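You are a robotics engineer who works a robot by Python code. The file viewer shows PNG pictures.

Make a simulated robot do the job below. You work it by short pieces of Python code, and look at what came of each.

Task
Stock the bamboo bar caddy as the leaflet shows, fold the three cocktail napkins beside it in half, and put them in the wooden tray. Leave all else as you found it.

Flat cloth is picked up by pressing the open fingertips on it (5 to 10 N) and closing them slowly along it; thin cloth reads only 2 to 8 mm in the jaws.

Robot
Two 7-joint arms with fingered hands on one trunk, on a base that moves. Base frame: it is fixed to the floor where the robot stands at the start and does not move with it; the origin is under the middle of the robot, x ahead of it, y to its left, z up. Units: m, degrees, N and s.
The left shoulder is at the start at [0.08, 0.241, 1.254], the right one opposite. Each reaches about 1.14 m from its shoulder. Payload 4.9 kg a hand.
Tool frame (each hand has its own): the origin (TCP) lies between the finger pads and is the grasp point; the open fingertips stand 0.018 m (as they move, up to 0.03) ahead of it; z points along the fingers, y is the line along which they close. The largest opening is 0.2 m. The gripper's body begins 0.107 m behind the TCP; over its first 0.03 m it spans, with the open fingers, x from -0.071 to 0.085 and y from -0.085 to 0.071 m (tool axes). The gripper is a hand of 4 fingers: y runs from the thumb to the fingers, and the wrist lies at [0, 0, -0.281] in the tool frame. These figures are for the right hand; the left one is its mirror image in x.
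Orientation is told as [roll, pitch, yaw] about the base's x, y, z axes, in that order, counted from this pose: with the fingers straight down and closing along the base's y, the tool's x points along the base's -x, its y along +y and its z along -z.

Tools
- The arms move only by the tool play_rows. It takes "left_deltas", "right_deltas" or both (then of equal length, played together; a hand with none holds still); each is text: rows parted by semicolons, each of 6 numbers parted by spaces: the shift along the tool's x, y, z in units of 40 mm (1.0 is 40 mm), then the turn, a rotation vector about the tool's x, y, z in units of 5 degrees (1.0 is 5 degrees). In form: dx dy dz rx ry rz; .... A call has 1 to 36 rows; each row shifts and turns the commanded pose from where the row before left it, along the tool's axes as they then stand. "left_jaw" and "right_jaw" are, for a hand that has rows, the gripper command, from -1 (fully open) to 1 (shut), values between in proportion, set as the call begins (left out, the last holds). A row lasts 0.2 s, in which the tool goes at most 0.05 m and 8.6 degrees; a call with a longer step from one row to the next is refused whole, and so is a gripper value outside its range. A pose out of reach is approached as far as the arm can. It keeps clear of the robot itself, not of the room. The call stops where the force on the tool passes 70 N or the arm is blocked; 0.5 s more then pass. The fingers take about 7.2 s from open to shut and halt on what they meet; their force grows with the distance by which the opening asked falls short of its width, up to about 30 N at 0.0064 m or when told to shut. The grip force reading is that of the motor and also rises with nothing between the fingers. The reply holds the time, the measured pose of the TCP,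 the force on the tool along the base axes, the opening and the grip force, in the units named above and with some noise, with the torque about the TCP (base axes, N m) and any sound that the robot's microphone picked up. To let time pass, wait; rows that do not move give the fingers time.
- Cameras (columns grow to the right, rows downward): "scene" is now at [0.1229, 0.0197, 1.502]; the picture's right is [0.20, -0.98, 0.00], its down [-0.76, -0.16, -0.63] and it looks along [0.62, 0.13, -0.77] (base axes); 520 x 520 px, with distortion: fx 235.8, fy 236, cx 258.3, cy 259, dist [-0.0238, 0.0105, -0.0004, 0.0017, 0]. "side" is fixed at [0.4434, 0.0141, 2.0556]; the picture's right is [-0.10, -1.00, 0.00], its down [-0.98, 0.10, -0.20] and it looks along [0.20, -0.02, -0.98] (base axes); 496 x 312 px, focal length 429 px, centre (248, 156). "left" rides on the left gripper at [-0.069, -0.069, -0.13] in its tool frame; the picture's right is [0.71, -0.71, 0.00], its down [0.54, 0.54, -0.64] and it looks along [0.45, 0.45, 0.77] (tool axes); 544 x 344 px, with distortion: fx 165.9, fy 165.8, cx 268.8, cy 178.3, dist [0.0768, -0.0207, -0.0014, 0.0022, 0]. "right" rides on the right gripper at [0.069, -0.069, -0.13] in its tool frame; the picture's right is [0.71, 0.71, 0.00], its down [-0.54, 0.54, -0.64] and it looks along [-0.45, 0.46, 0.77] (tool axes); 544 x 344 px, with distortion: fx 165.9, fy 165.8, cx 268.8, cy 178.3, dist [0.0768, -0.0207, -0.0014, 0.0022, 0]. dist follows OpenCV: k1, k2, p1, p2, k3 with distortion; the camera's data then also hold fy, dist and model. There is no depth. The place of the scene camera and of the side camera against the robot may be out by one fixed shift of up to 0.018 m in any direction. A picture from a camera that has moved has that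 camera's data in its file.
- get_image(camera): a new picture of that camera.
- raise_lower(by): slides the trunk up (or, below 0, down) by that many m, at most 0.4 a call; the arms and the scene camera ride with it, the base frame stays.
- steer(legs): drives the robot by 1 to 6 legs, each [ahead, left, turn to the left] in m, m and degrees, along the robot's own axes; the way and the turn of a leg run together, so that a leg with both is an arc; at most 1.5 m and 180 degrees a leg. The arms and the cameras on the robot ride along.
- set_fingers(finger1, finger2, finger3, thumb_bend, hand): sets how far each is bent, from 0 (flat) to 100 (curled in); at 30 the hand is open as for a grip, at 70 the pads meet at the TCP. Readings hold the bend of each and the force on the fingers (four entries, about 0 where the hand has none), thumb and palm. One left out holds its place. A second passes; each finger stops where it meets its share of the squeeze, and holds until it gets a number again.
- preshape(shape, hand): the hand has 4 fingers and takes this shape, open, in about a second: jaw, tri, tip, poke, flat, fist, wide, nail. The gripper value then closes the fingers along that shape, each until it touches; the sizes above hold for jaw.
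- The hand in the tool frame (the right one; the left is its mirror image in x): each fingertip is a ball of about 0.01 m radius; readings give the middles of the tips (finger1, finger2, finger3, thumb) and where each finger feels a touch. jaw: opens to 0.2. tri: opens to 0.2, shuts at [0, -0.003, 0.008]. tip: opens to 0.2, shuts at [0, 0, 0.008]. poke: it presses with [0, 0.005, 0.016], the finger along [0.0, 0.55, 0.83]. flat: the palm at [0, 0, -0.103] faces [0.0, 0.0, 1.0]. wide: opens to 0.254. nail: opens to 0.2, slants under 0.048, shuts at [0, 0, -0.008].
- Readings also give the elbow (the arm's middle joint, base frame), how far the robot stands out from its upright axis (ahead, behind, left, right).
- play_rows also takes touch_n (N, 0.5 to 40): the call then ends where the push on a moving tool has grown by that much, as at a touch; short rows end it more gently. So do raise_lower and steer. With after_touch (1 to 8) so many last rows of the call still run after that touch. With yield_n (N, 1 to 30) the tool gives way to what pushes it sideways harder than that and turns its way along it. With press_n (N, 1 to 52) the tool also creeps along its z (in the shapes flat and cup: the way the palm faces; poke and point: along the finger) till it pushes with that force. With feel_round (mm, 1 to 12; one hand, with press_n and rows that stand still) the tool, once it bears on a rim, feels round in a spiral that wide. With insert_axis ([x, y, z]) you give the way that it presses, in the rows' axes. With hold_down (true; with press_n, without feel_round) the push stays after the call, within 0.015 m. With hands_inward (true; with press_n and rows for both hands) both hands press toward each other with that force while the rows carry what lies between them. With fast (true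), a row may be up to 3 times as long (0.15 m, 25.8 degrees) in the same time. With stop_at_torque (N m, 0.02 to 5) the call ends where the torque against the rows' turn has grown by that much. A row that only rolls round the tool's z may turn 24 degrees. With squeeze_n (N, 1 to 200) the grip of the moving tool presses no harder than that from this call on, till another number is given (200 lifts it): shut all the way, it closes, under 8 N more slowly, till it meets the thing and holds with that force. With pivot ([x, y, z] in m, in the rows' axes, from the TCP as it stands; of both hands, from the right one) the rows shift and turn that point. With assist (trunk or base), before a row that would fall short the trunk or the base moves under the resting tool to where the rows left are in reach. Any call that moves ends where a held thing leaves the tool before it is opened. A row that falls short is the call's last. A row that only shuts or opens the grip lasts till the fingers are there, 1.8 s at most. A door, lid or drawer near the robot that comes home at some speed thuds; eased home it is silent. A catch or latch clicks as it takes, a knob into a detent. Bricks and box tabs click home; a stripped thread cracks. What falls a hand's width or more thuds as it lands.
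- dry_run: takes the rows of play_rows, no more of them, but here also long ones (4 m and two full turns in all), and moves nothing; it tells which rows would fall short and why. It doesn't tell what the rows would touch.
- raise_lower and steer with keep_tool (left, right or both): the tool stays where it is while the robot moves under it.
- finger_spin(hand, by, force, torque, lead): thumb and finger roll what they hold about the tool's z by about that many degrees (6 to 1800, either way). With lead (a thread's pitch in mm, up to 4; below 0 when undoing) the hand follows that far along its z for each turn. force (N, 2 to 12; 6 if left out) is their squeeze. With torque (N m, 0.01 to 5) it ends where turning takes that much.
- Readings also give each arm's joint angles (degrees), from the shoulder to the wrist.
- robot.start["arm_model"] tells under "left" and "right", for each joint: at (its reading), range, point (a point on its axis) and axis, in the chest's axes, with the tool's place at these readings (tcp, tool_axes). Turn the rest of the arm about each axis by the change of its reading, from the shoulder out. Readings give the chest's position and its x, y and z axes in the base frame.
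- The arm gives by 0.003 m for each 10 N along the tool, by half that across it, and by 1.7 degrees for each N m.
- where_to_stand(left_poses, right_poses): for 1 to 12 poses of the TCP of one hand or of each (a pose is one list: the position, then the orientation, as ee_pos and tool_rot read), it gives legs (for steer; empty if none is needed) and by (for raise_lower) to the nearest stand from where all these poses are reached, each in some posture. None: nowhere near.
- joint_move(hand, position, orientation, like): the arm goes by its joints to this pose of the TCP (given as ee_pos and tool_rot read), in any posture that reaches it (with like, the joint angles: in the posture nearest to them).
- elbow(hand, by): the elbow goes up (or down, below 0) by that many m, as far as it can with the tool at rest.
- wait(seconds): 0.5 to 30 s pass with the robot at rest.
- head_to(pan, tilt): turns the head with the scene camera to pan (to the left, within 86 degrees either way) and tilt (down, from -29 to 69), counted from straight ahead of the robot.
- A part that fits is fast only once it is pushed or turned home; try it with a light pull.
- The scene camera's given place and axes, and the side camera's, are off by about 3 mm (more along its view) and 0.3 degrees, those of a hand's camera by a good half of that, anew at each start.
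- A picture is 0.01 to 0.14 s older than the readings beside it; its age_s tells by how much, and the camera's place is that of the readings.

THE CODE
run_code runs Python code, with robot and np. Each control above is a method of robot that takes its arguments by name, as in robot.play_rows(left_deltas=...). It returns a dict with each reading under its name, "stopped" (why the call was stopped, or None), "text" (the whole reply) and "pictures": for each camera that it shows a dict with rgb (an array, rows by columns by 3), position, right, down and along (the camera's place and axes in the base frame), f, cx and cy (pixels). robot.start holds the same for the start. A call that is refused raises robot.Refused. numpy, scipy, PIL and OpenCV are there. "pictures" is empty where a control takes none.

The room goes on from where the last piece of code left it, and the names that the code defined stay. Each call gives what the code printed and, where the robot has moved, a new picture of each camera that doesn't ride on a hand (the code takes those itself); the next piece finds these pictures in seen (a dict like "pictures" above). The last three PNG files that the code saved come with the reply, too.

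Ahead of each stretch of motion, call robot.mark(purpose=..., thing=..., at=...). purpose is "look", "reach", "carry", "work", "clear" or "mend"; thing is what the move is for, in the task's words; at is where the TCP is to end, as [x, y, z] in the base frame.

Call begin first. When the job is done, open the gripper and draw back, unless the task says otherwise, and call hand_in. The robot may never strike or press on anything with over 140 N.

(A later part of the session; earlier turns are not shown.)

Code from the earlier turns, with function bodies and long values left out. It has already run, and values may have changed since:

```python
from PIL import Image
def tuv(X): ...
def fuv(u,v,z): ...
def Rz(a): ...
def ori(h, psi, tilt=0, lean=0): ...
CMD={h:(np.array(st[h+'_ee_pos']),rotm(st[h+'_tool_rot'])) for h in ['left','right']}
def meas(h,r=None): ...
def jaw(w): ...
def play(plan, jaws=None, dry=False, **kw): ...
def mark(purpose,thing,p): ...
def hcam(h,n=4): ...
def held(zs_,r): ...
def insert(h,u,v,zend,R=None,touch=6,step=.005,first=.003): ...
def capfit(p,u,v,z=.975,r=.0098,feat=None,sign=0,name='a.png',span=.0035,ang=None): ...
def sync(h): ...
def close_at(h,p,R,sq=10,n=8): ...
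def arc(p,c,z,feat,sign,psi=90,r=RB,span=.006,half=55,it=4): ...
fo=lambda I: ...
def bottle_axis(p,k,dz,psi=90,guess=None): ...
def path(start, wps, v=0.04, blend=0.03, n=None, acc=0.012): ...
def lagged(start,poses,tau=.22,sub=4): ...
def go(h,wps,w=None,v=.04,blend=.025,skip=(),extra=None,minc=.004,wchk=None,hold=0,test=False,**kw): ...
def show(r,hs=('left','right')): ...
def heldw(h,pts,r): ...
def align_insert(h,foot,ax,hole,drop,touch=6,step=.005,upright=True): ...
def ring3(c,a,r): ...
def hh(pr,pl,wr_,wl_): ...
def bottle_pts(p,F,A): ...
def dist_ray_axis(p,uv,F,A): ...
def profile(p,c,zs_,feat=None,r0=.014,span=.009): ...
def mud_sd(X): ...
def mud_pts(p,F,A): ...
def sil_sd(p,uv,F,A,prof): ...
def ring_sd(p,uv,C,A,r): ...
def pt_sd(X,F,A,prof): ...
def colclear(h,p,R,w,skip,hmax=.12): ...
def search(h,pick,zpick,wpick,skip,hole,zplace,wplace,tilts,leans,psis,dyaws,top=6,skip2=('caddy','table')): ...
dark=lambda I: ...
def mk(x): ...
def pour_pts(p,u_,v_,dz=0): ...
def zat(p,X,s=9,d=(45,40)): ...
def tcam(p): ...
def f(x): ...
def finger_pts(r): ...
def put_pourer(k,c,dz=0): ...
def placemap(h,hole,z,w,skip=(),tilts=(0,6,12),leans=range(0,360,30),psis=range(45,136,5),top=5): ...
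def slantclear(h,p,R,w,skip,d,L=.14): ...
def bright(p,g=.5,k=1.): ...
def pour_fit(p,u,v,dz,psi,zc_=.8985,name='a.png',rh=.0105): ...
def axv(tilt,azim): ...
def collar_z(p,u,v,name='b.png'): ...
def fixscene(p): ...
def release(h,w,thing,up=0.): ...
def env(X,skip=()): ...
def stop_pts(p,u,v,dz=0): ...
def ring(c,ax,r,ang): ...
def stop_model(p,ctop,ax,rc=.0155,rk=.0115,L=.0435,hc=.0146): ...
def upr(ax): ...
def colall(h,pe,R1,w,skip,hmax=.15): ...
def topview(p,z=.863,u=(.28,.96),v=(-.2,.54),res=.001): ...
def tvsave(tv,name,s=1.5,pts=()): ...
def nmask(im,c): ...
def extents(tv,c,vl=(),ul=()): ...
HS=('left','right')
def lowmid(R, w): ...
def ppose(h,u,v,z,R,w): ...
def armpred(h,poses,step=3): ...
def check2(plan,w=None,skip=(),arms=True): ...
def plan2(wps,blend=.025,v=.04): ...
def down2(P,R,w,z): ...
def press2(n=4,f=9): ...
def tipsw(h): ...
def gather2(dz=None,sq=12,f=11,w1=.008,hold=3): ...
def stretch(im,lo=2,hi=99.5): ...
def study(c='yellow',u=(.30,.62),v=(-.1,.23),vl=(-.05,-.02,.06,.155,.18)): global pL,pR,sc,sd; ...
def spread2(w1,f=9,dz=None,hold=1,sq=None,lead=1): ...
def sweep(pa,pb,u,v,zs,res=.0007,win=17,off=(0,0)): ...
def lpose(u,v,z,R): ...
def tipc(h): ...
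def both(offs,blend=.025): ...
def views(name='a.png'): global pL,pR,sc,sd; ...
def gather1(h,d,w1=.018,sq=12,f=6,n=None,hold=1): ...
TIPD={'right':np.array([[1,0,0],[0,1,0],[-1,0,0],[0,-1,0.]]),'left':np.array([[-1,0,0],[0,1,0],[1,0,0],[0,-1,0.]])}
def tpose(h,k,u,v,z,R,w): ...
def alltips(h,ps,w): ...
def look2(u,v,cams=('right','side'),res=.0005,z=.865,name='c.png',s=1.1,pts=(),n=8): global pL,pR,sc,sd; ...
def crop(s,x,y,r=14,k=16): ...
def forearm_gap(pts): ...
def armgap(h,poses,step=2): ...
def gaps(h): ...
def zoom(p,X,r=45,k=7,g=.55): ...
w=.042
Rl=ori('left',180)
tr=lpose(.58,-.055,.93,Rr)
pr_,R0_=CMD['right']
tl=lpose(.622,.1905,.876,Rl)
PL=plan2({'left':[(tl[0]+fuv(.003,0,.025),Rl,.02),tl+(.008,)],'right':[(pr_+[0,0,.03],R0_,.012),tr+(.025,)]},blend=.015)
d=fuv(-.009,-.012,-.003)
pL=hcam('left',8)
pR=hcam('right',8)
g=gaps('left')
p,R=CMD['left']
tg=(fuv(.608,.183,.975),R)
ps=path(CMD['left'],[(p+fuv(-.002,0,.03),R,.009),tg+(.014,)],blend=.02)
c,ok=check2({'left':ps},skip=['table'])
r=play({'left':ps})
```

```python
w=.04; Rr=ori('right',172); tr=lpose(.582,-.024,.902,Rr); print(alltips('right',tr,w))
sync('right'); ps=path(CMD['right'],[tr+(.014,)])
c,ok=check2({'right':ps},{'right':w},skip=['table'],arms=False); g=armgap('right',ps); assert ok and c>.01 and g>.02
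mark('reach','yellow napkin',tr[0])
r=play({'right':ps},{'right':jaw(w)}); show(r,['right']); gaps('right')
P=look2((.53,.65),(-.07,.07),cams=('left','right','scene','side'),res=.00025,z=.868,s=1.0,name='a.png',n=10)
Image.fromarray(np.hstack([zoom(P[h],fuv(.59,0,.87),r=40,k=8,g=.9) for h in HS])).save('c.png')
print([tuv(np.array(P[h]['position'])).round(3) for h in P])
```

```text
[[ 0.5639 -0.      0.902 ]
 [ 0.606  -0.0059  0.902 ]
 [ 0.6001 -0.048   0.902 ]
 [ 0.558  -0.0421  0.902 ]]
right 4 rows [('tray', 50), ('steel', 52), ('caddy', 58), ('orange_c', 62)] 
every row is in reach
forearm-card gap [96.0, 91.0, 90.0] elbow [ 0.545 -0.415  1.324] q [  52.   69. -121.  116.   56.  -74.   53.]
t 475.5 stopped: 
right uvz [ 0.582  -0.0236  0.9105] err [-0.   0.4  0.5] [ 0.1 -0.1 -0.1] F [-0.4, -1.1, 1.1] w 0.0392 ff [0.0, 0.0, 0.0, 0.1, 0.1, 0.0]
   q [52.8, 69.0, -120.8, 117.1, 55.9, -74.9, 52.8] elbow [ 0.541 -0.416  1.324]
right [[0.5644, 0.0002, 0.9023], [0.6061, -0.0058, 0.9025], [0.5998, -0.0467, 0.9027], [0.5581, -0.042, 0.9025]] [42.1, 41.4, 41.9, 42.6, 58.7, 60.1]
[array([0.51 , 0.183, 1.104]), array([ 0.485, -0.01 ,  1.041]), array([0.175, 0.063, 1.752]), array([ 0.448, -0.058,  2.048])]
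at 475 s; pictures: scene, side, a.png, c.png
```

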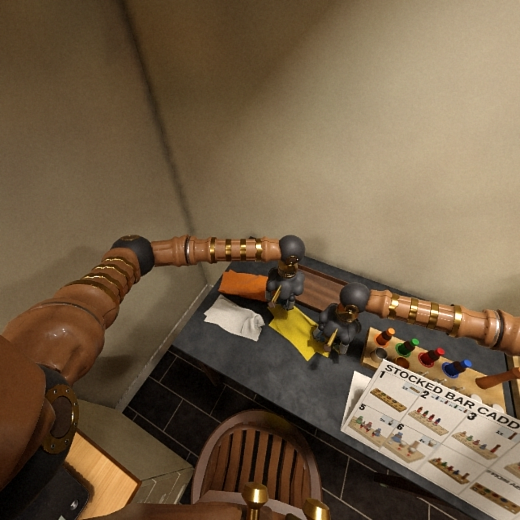

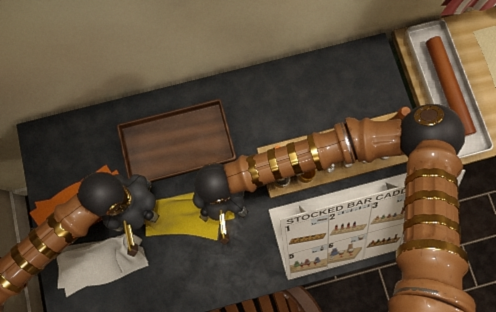

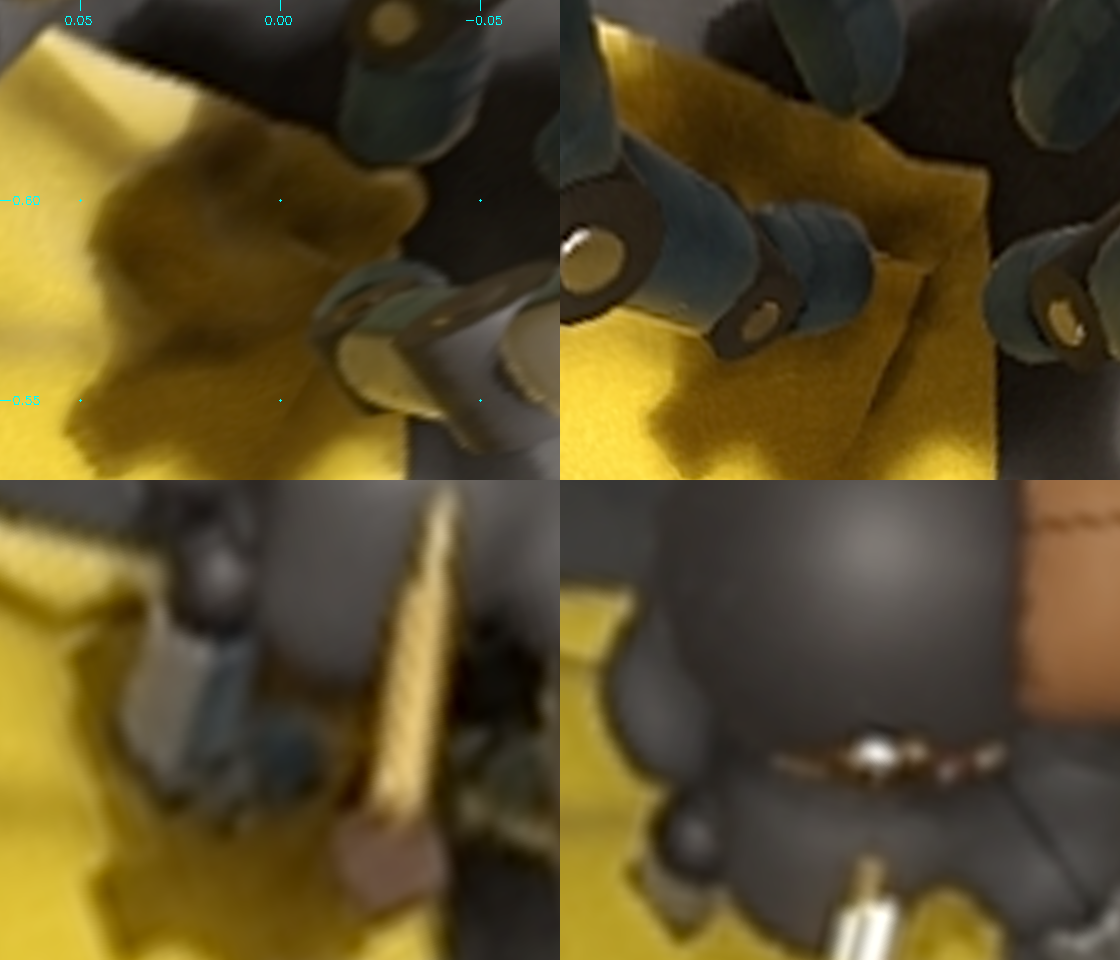

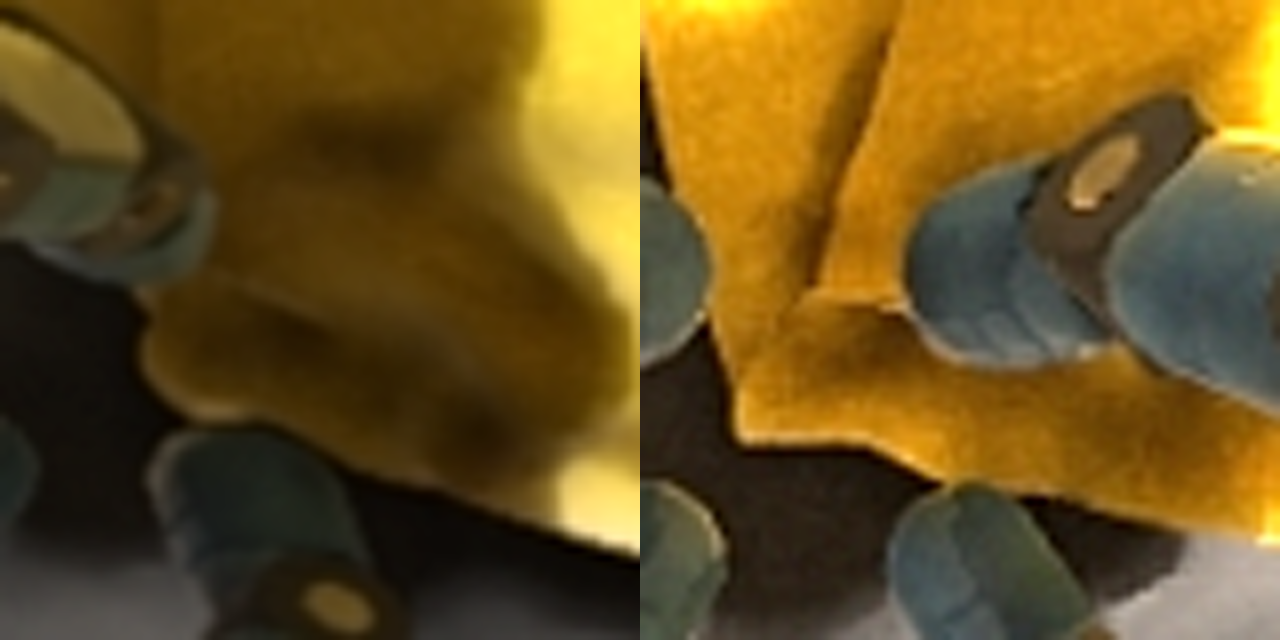

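```python
def inner_pose(h,mid,R,off,zt=.008):
    dirv=(TIPD[h][0]+TIPD[h][1])/np.sqrt(2)
    return (mid-R@(dirv*off+np.array([0,0,zt])),R)
def pinch(h,mid0,mid1,R,w0,f=6,sq=12,w1=.014,hold=1):
    off0=(w0/2+.01)/np.sqrt(2); n=int(np.ceil((w0-w1)/.0278/.2))
    sync(h); e=CMD[h][0]-inner_pose(h,mid0,R,off0)[0]; e[:2]=0
    ps=[]
    for i in range(n+hold):
        s=min(1,(i+1)/n); p,_=inner_pose(h,mid0+(mid1-mid0)*s,R,off0+(.008-off0)*s,.008-.0035*s); ps.append((p+e,R))
    return play({h:ps},{h:jaw(w1)},press_n=f,squeeze_n=sq)
w=.04; Rr=ori('right',170,11,80); mid=fuv(.5835,-.0005,.8765); tr=inner_pose('right',mid,Rr,(w/2+.01)/np.sqrt(2)); print(alltips('right',tr,w))
sync('right'); ps=path(CMD['right'],[(tr[0]+[0,0,.012],Rr,.02),tr+(.008,)],blend=.008)
c,ok=check2({'right':ps},{'right':w},skip=['table'],arms=False); g=armgap('right',ps); d=min(hh(q,meas('left'),w,.019) for q in ps); print(d); assert ok and c>.01 and g>.02 and d>.008
mark('reach','yellow napkin',tr[0])
r=play({'right':ps}); sync('right'); r=play({'right':[CMD['right']]*3},press_n=6); show(r,['right']); gaps('right')
P=look2((.53,.65),(-.07,.07),cams=('left','right'),res=.00025,z=.868,s=1.0,name='a.png',n=10)
Image.fromarray(np.hstack([zoom(P[h],fuv(.59,0,.87),r=40,k=8,g=.9) for h in HS])).save('c.png')
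```

```text
[[ 0.5626  0.0032  0.8765]
 [ 0.6044 -0.0042  0.8765]
 [ 0.5972 -0.0452  0.8846]
 [ 0.5554 -0.0378  0.8846]]
right 6 rows [('tray', 35), ('caddy', 75), ('steel', 80), ('orange', 87)] 
every row is in reach
forearm-card gap [92.0, 99.0, 100.0, 96.0] elbow [ 0.57  -0.354  1.312] q [  43.   67. -120.  109.   60.  -83.   57.]
0.03742433510990091
t 478.1 stopped: 
right uvz [ 0.5804 -0.0201  0.886 ] err [0. 0. 0.] [0. 0. 0.] F [-0.6, -0.3, 2.2] w 0.0396 ff [0.0, 0.0, 0.0, 0.1, 0.1, 0.0]
   q [43.7, 67.6, -120.4, 109.9, 59.0, -82.5, 57.5] elbow [ 0.568 -0.356  1.314]
right [[0.5634, 0.0024, 0.874], [0.6048, -0.0045, 0.8748], [0.5971, -0.0449, 0.8822], [0.5557, -0.0387, 0.882]] [42.0, 41.8, 41.9, 42.6, 58.7, 60.3]
at 478 s; pictures: scene, side, a.png, c.png
```

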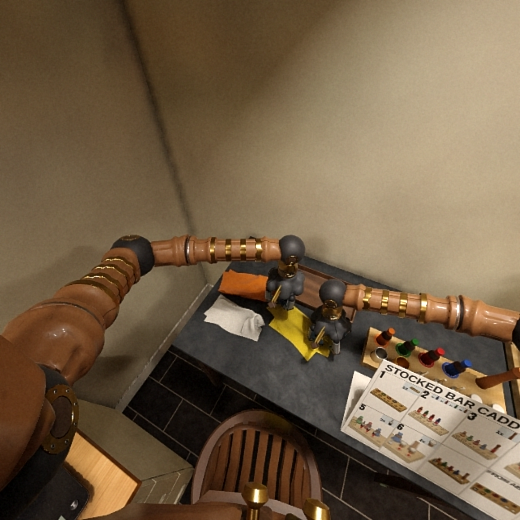

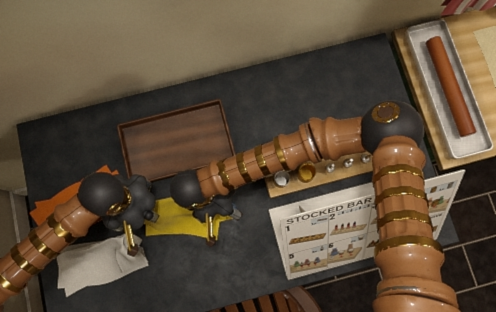

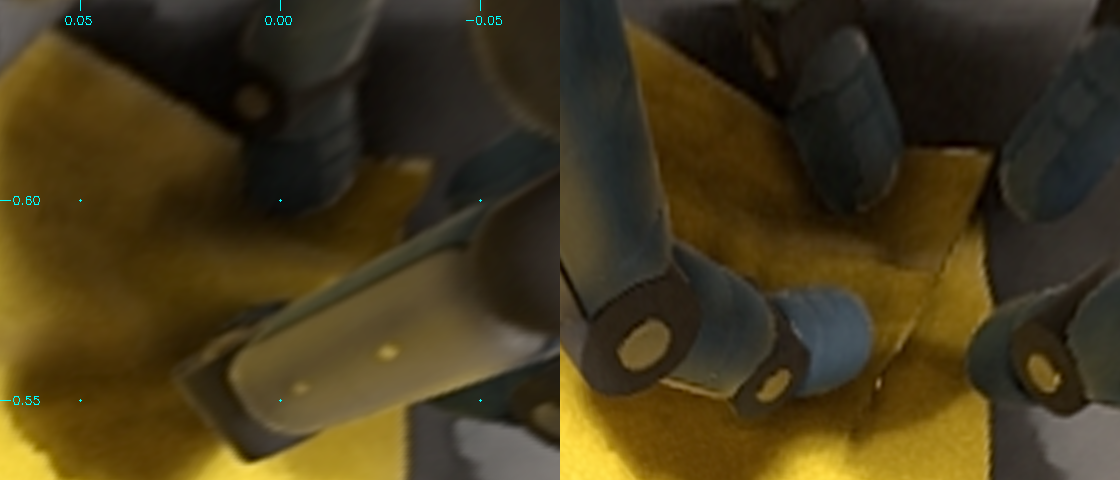

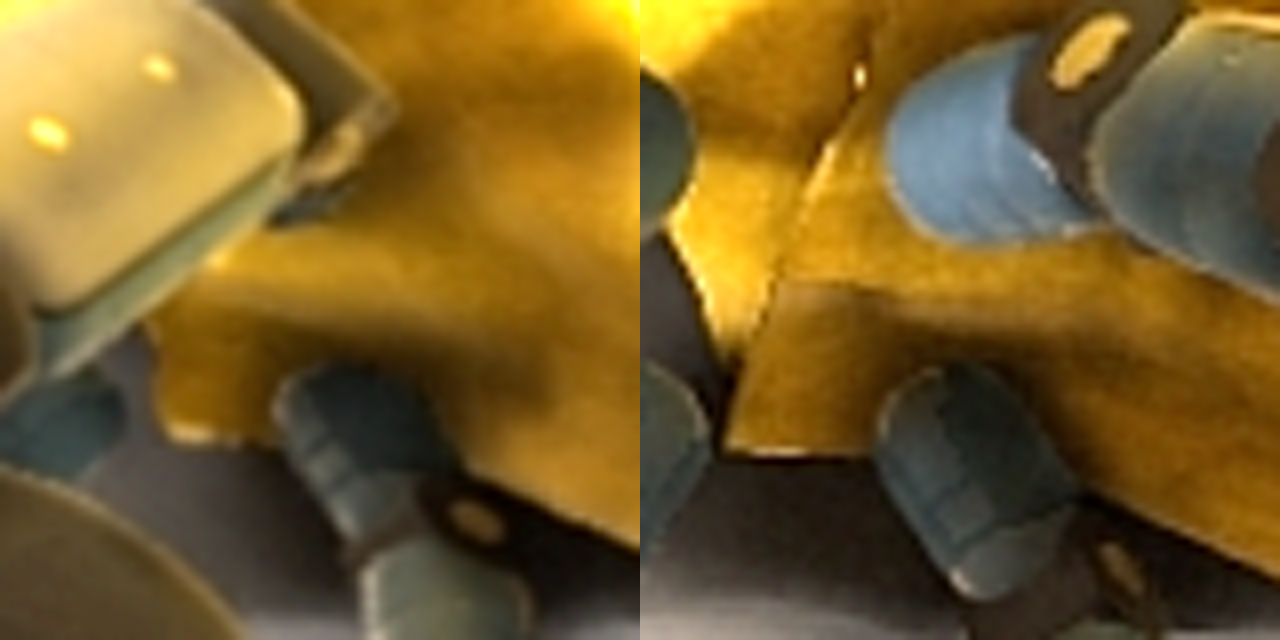

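```python
t=tipsw('right'); mid=fuv(*((t[0]+t[1])/2))
mark('reach','yellow napkin',meas('right')[0]+fuv(.002,.013,-.005))
r=pinch('right',mid,mid+fuv(0,0,-.001),meas('right')[1],.04,f=5); show(r,['right']); gaps('right')
P=look2((.53,.65),(-.07,.07),cams=('left','right'),res=.00025,z=.868,s=1.0,name='a.png',n=10)
Image.fromarray(np.hstack([zoom(P[h],fuv(.59,0,.87),r=40,k=8,g=.9) for h in HS])).save('c.png')
```

```text
t 480.1 stopped: stopped in row 6 (right hand): the held thing left the tool; the commanded pose is now the
right uvz [ 0.5829 -0.0085  0.8819] err [0. 0. 0.] [0. 0. 0.] F [0.8, -2.4, 7.0] w 0.0134 ff [0.0, 0.6, 0.0, 0.0, 0.0, 0.0]
   q [42.1, 66.7, -119.6, 108.2, 59.1, -82.7, 57.4] elbow [ 0.57  -0.344  1.309]
right [[0.5742, 0.0024, 0.8719], [0.594, -0.002, 0.8732], [0.5938, -0.0254, 0.8751], [0.5691, -0.0197, 0.8761]] [20.3, 23.4, 25.4, 23.0, 34.1, 30.6]
at 480 s; pictures: scene, side, a.png, c.png
```

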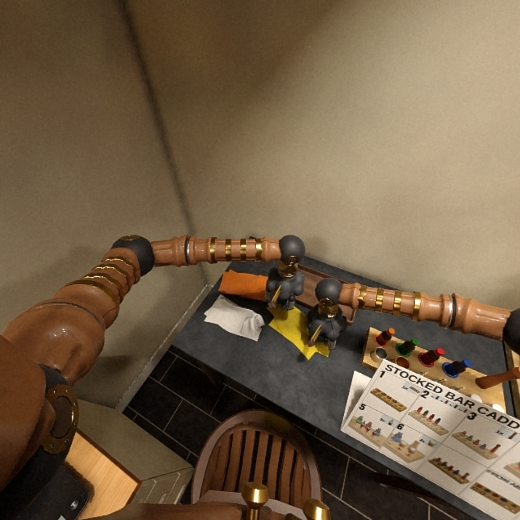

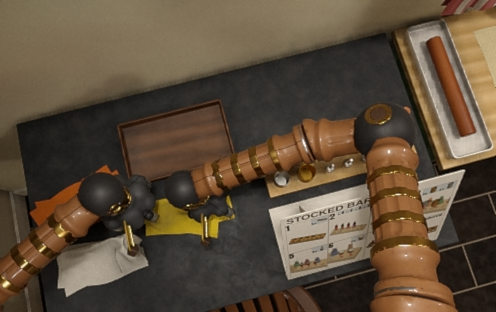

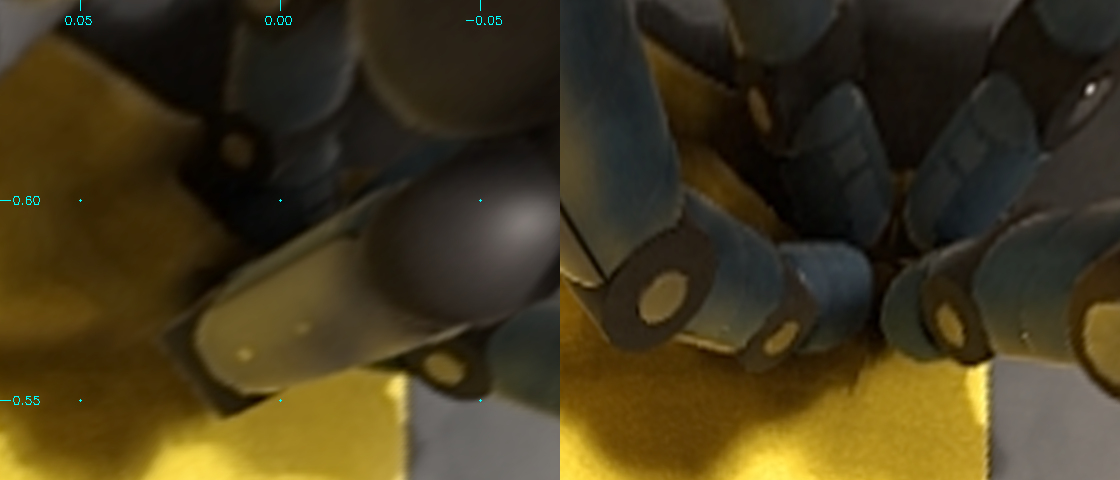

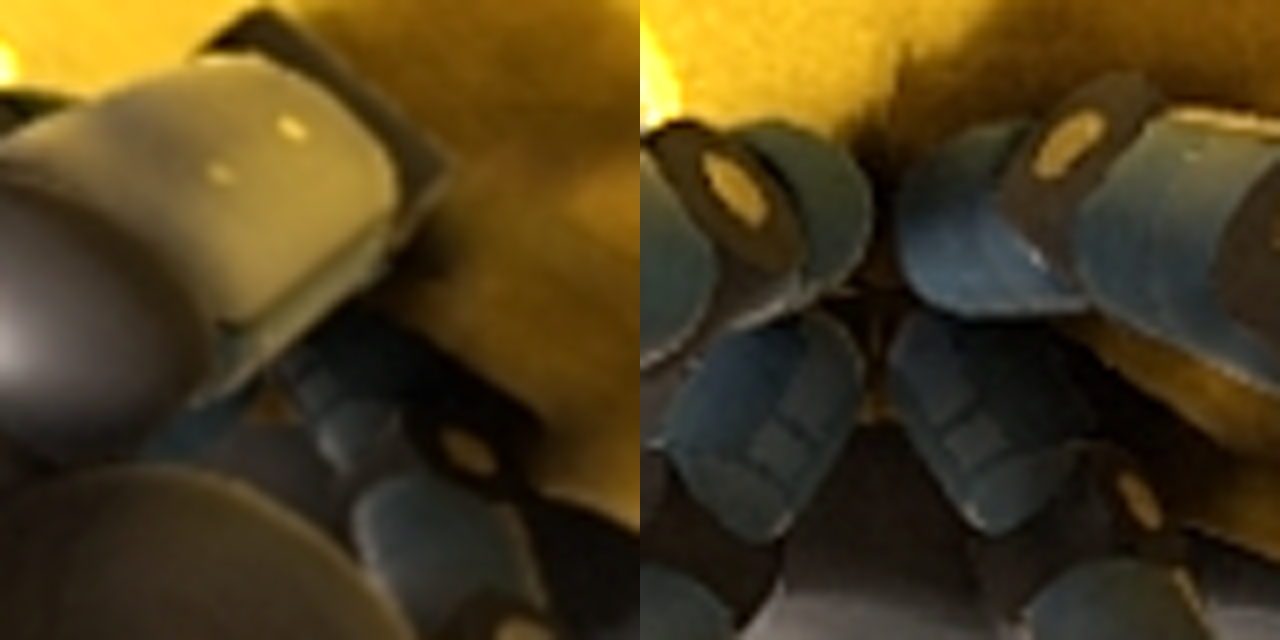

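```python
sync('right'); r=play({'right':[CMD['right']]*3},{'right':1.},press_n=3,squeeze_n=12); show(r,['right']); g=gaps('right')
if r['right_gripper_width']>.005:
    sync('right'); p,R=CMD['right']; tg=(p+fuv(.002,-.008,.04),R); ps=path(CMD['right'],[tg+(.009,)])
    d=min(hh(q,meas('left'),.018,.019) for q in ps); assert d>.008
    mark('carry','yellow napkin',tg[0])
    r=play({'right':ps}); show(r,['right']); gaps('right')
a=study(u=(.44,.69),v=(-.10,.25))
```

```text
t 482.1 stopped: 
right uvz [ 0.5828 -0.0065  0.8859] err [0. 0. 0.] [0. 0. 0.] F [1.1, -1.0, 3.6] w 0.0 ff [0.0, 0.0, 0.0, 0.0, 0.0, 0.0]
   q [42.0, 66.9, -119.3, 108.6, 59.3, -83.1, 57.6] elbow [ 0.571 -0.343  1.31 ]
right [[0.5729, -0.0009, 0.8739], [0.5888, -0.0042, 0.8729], [0.5869, -0.0175, 0.8743], [0.5737, -0.014, 0.8759]] [16.3, 13.5, 13.7, 13.2, 21.7, 18.2]
at 483 s; pictures: scene, side, a.png, b.png
```

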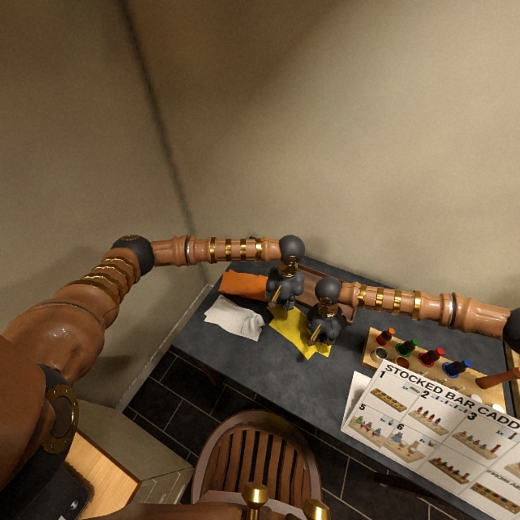

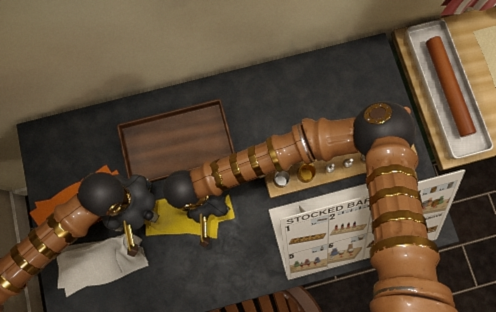

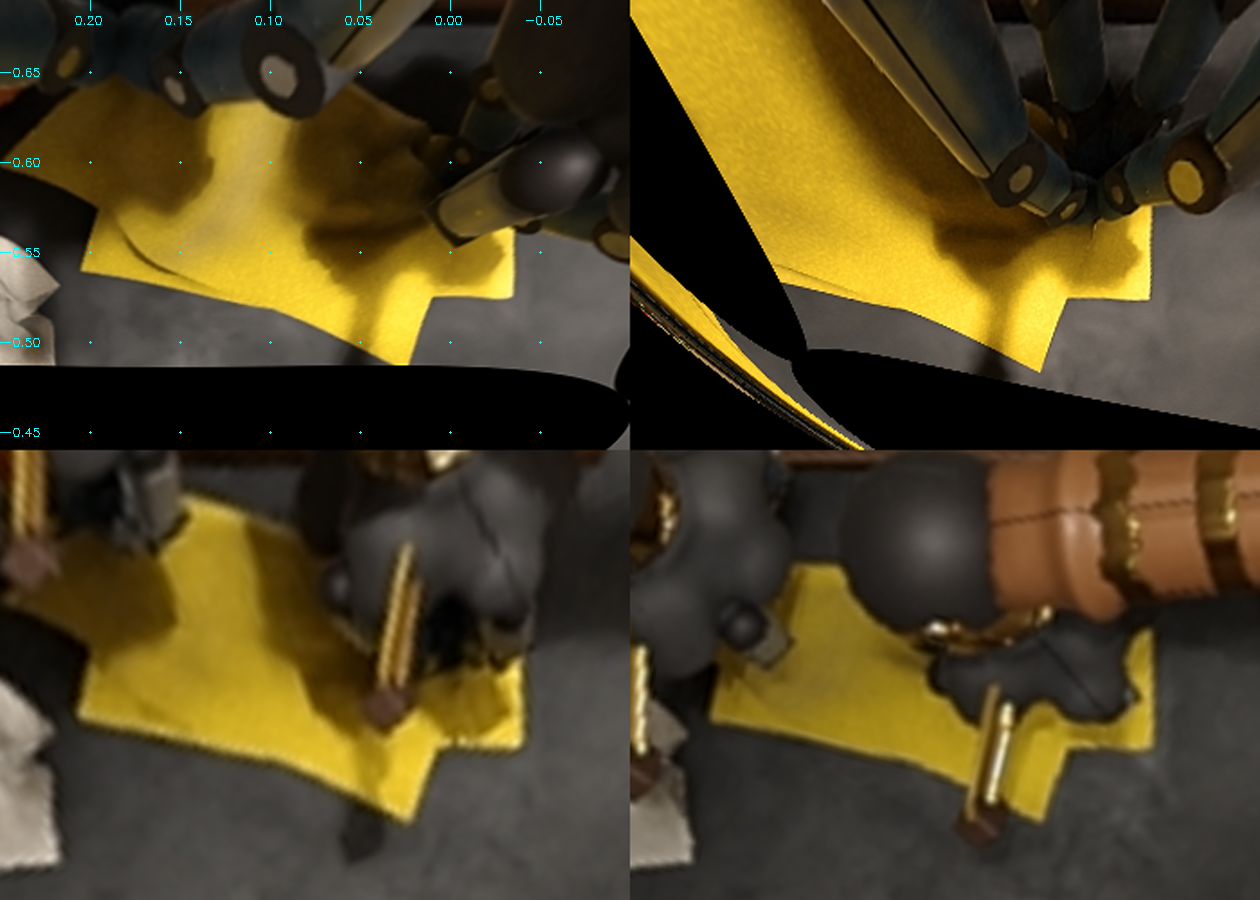

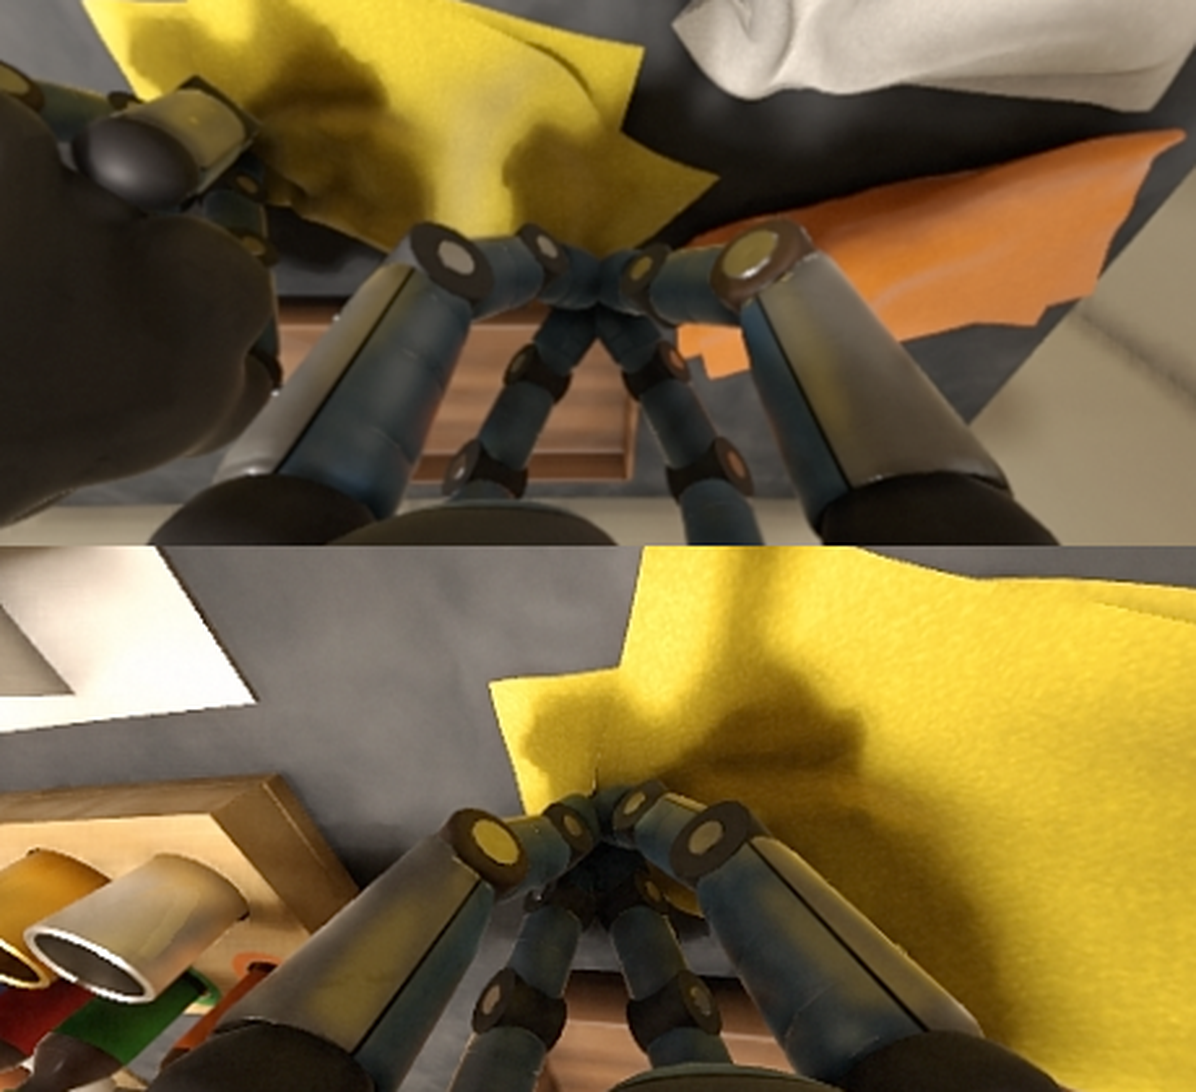

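```python
sync('right'); p,R=CMD['right']; tg=(p+fuv(.001,-.003,.03),R); ps=path(CMD['right'],[tg+(.008,)])
mark('reach','yellow napkin',tg[0])
r=play({'right':ps}); show(r,['right']); gaps('right')
a=study(u=(.44,.69),v=(-.10,.25))
Image.fromarray(np.hstack([zoom(p,fuv(.59,0,.88),r=40,k=8,g=.8) for p in (pL,pR)])).save('c.png')
```

```text
t 483.8 stopped: 
right uvz [ 0.5843 -0.01    0.9149] err [ 0.5 -0.4 -1. ] [-0.1  0.  -0. ] F [1.0, 1.1, -0.2] w 0.0 ff [0.0, 0.0, 0.1, 0.0, 0.0, 0.1]
   q [43.1, 68.6, -117.5, 111.7, 60.9, -85.3, 58.0] elbow [ 0.574 -0.352  1.323]
right [[0.5754, -0.0036, 0.9018], [0.5913, -0.0069, 0.9018], [0.5898, -0.0215, 0.903], [0.5752, -0.0174, 0.9049]] [16.3, 14.7, 15.3, 14.1, 22.9, 19.5]
at 484 s; pictures: scene, side, a.png, b.png, c.png
```

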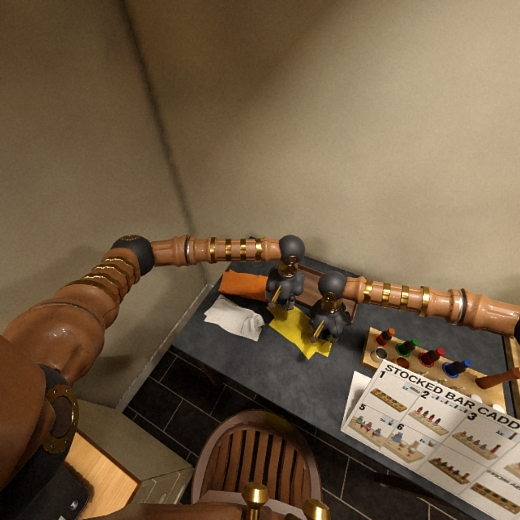

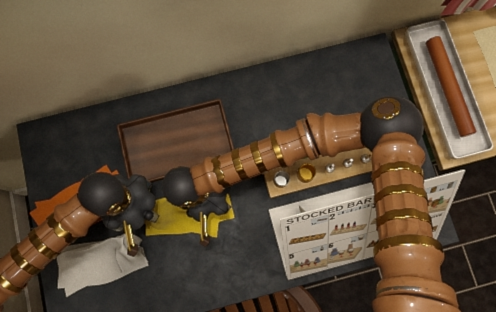

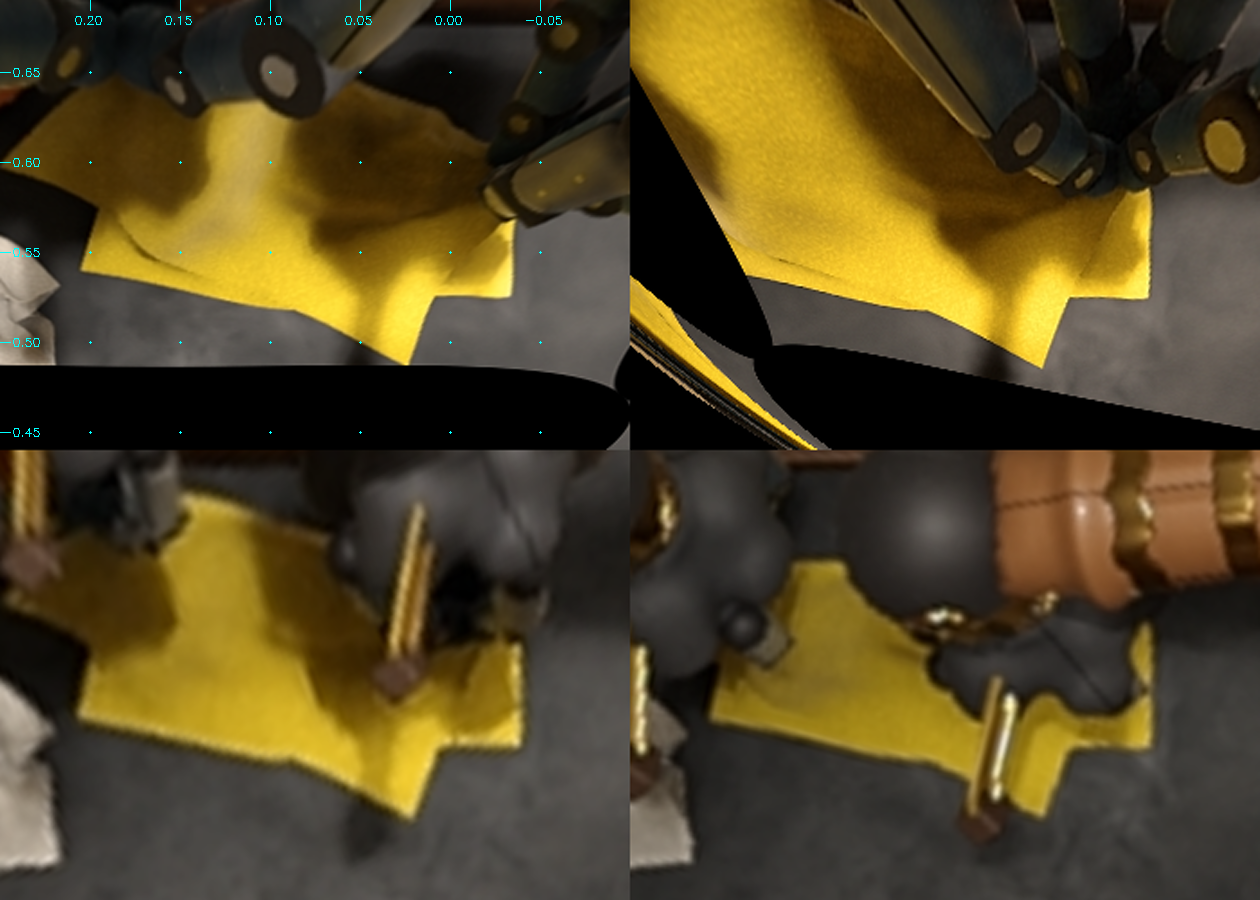

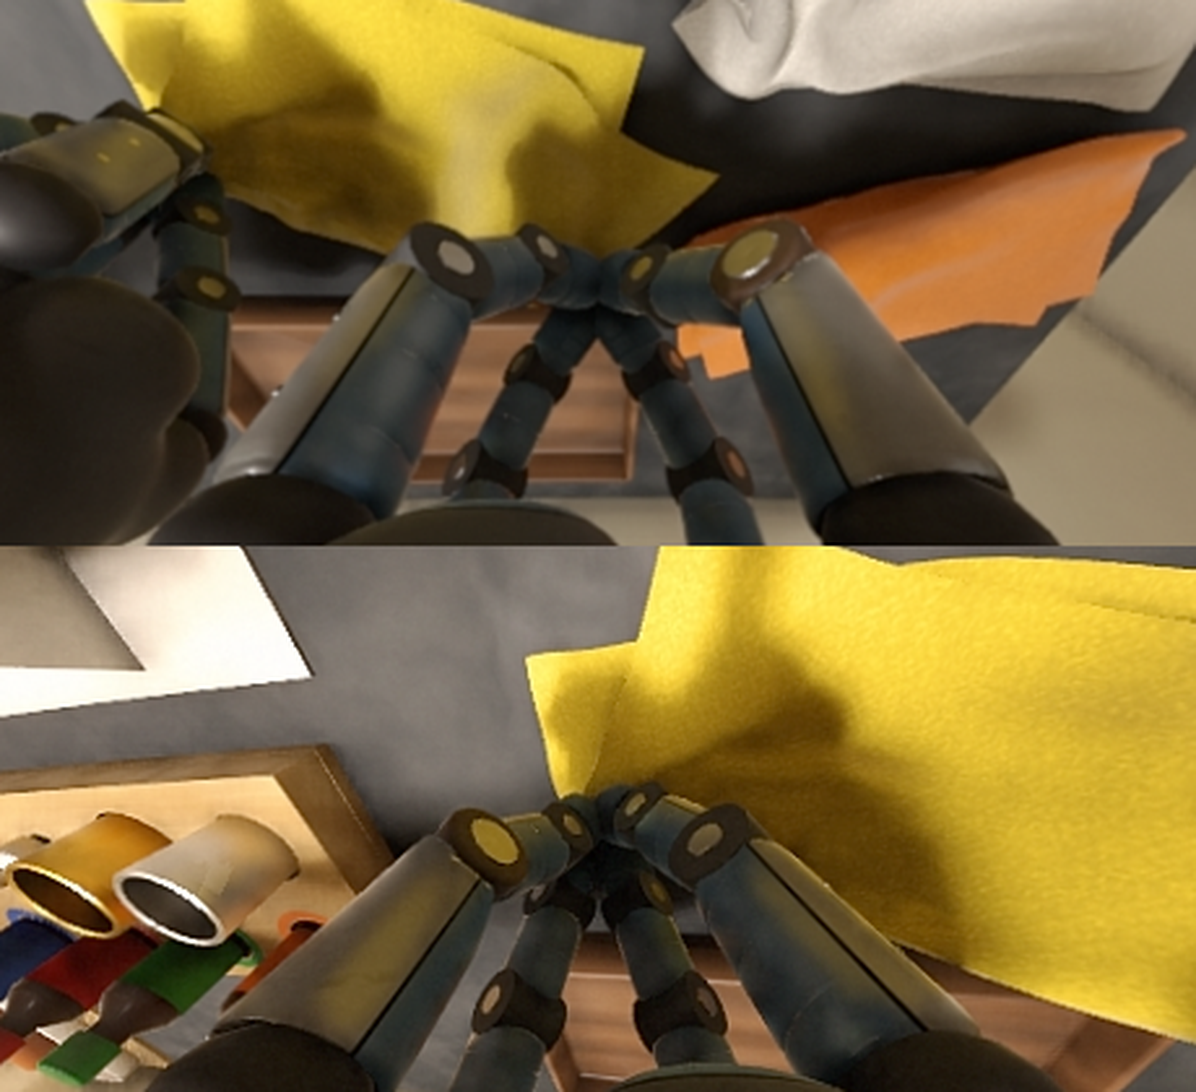

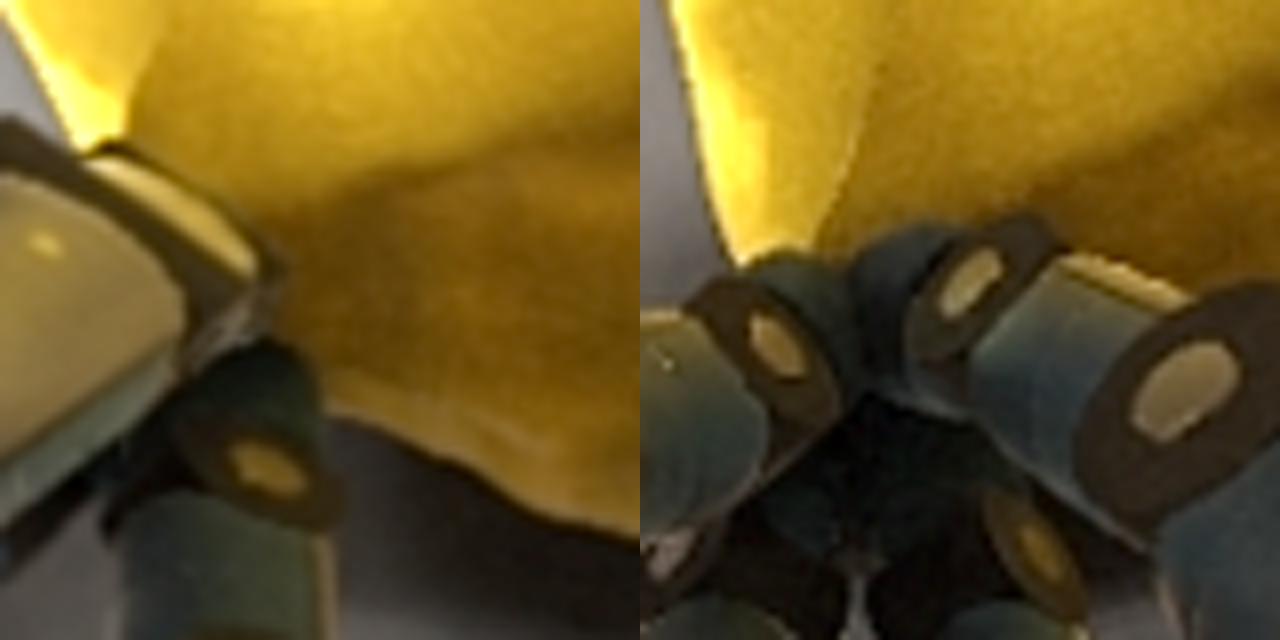

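```python
for h in HS: sync(h)
Rr=ori('right',180,8,90); Rl=ori('left',180)
PL=plan2({'right':[(CMD['right'][0]+fuv(.004,-.012,.04),CMD['right'][1],.01),(fuv(.61,-.046,1.025),Rr,.016)],'left':[(fuv(.61,.178,1.017),Rl,.01)]},blend=.03)
c,ok=check2(PL,skip=['table'],arms=False); g=armgap('right',PL['right']); assert ok and c>.008 and g>.02
mark('carry','yellow napkin',PL['right'][-1][0])
r=play(PL); show(r); gaps('left'); gaps('right')
a=study(u=(.48,.76),v=(-.12,.25))
```

```text
right 10 rows [('tray', 59), ('card', 92), ('caddy', 107), ('steel', 113)] 
left 10 rows [('tray', 79), ('card', 267), ('wall', 276), ('caddy', 298)] 
hand-hand 40
every row is in reach
forearm-card gap [119.0, 130.0, 143.0, 163.0, 184.0, 192.0] elbow [ 0.577 -0.41   1.397] q [  50.   78. -111.  121.   69.  -87.   46.]
t 486.2 stopped: 
left uvz [0.6101 0.1775 1.0173] err [ 0.2 -0.5  0.3] [0.1 0.  0.2] F [0.2, 1.2, -1.6] w 0.0192 ff [0.1, 0.0, 0.1, 0.0, 0.0, 0.0]
   q [30.0, 64.1, -96.1, 106.7, 63.4, -91.9, 17.4] elbow [0.381 0.527 1.305]
right uvz [ 0.6092 -0.0462  1.0248] err [-0.7 -0.3 -0.2] [-0.1  0.2  0.2] F [0.2, -1.3, -0.5] w 0.0 ff [0.1, 0.1, 0.0, 0.0, 0.0, 0.0]
   q [50.1, 78.4, -111.0, 122.0, 68.7, -86.8, 46.4] elbow [ 0.573 -0.411  1.399]
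left [[0.5998, 0.1704, 1.0137], [0.6193, 0.1702, 1.0131], [0.6166, 0.1849, 1.0129], [0.6021, 0.186, 1.013]] [19.5, 14.9, 14.5, 15.8, 22.2, 23.3]
right [[0.5993, -0.0408, 1.0121], [0.6146, -0.0407, 1.012], [0.6166, -0.056, 1.0123], [0.6015, -0.0546, 1.0144]] [15.3, 15.4, 15.3, 14.1, 22.9, 19.2]
at 488 s; pictures: scene, side, a.png, b.png
```

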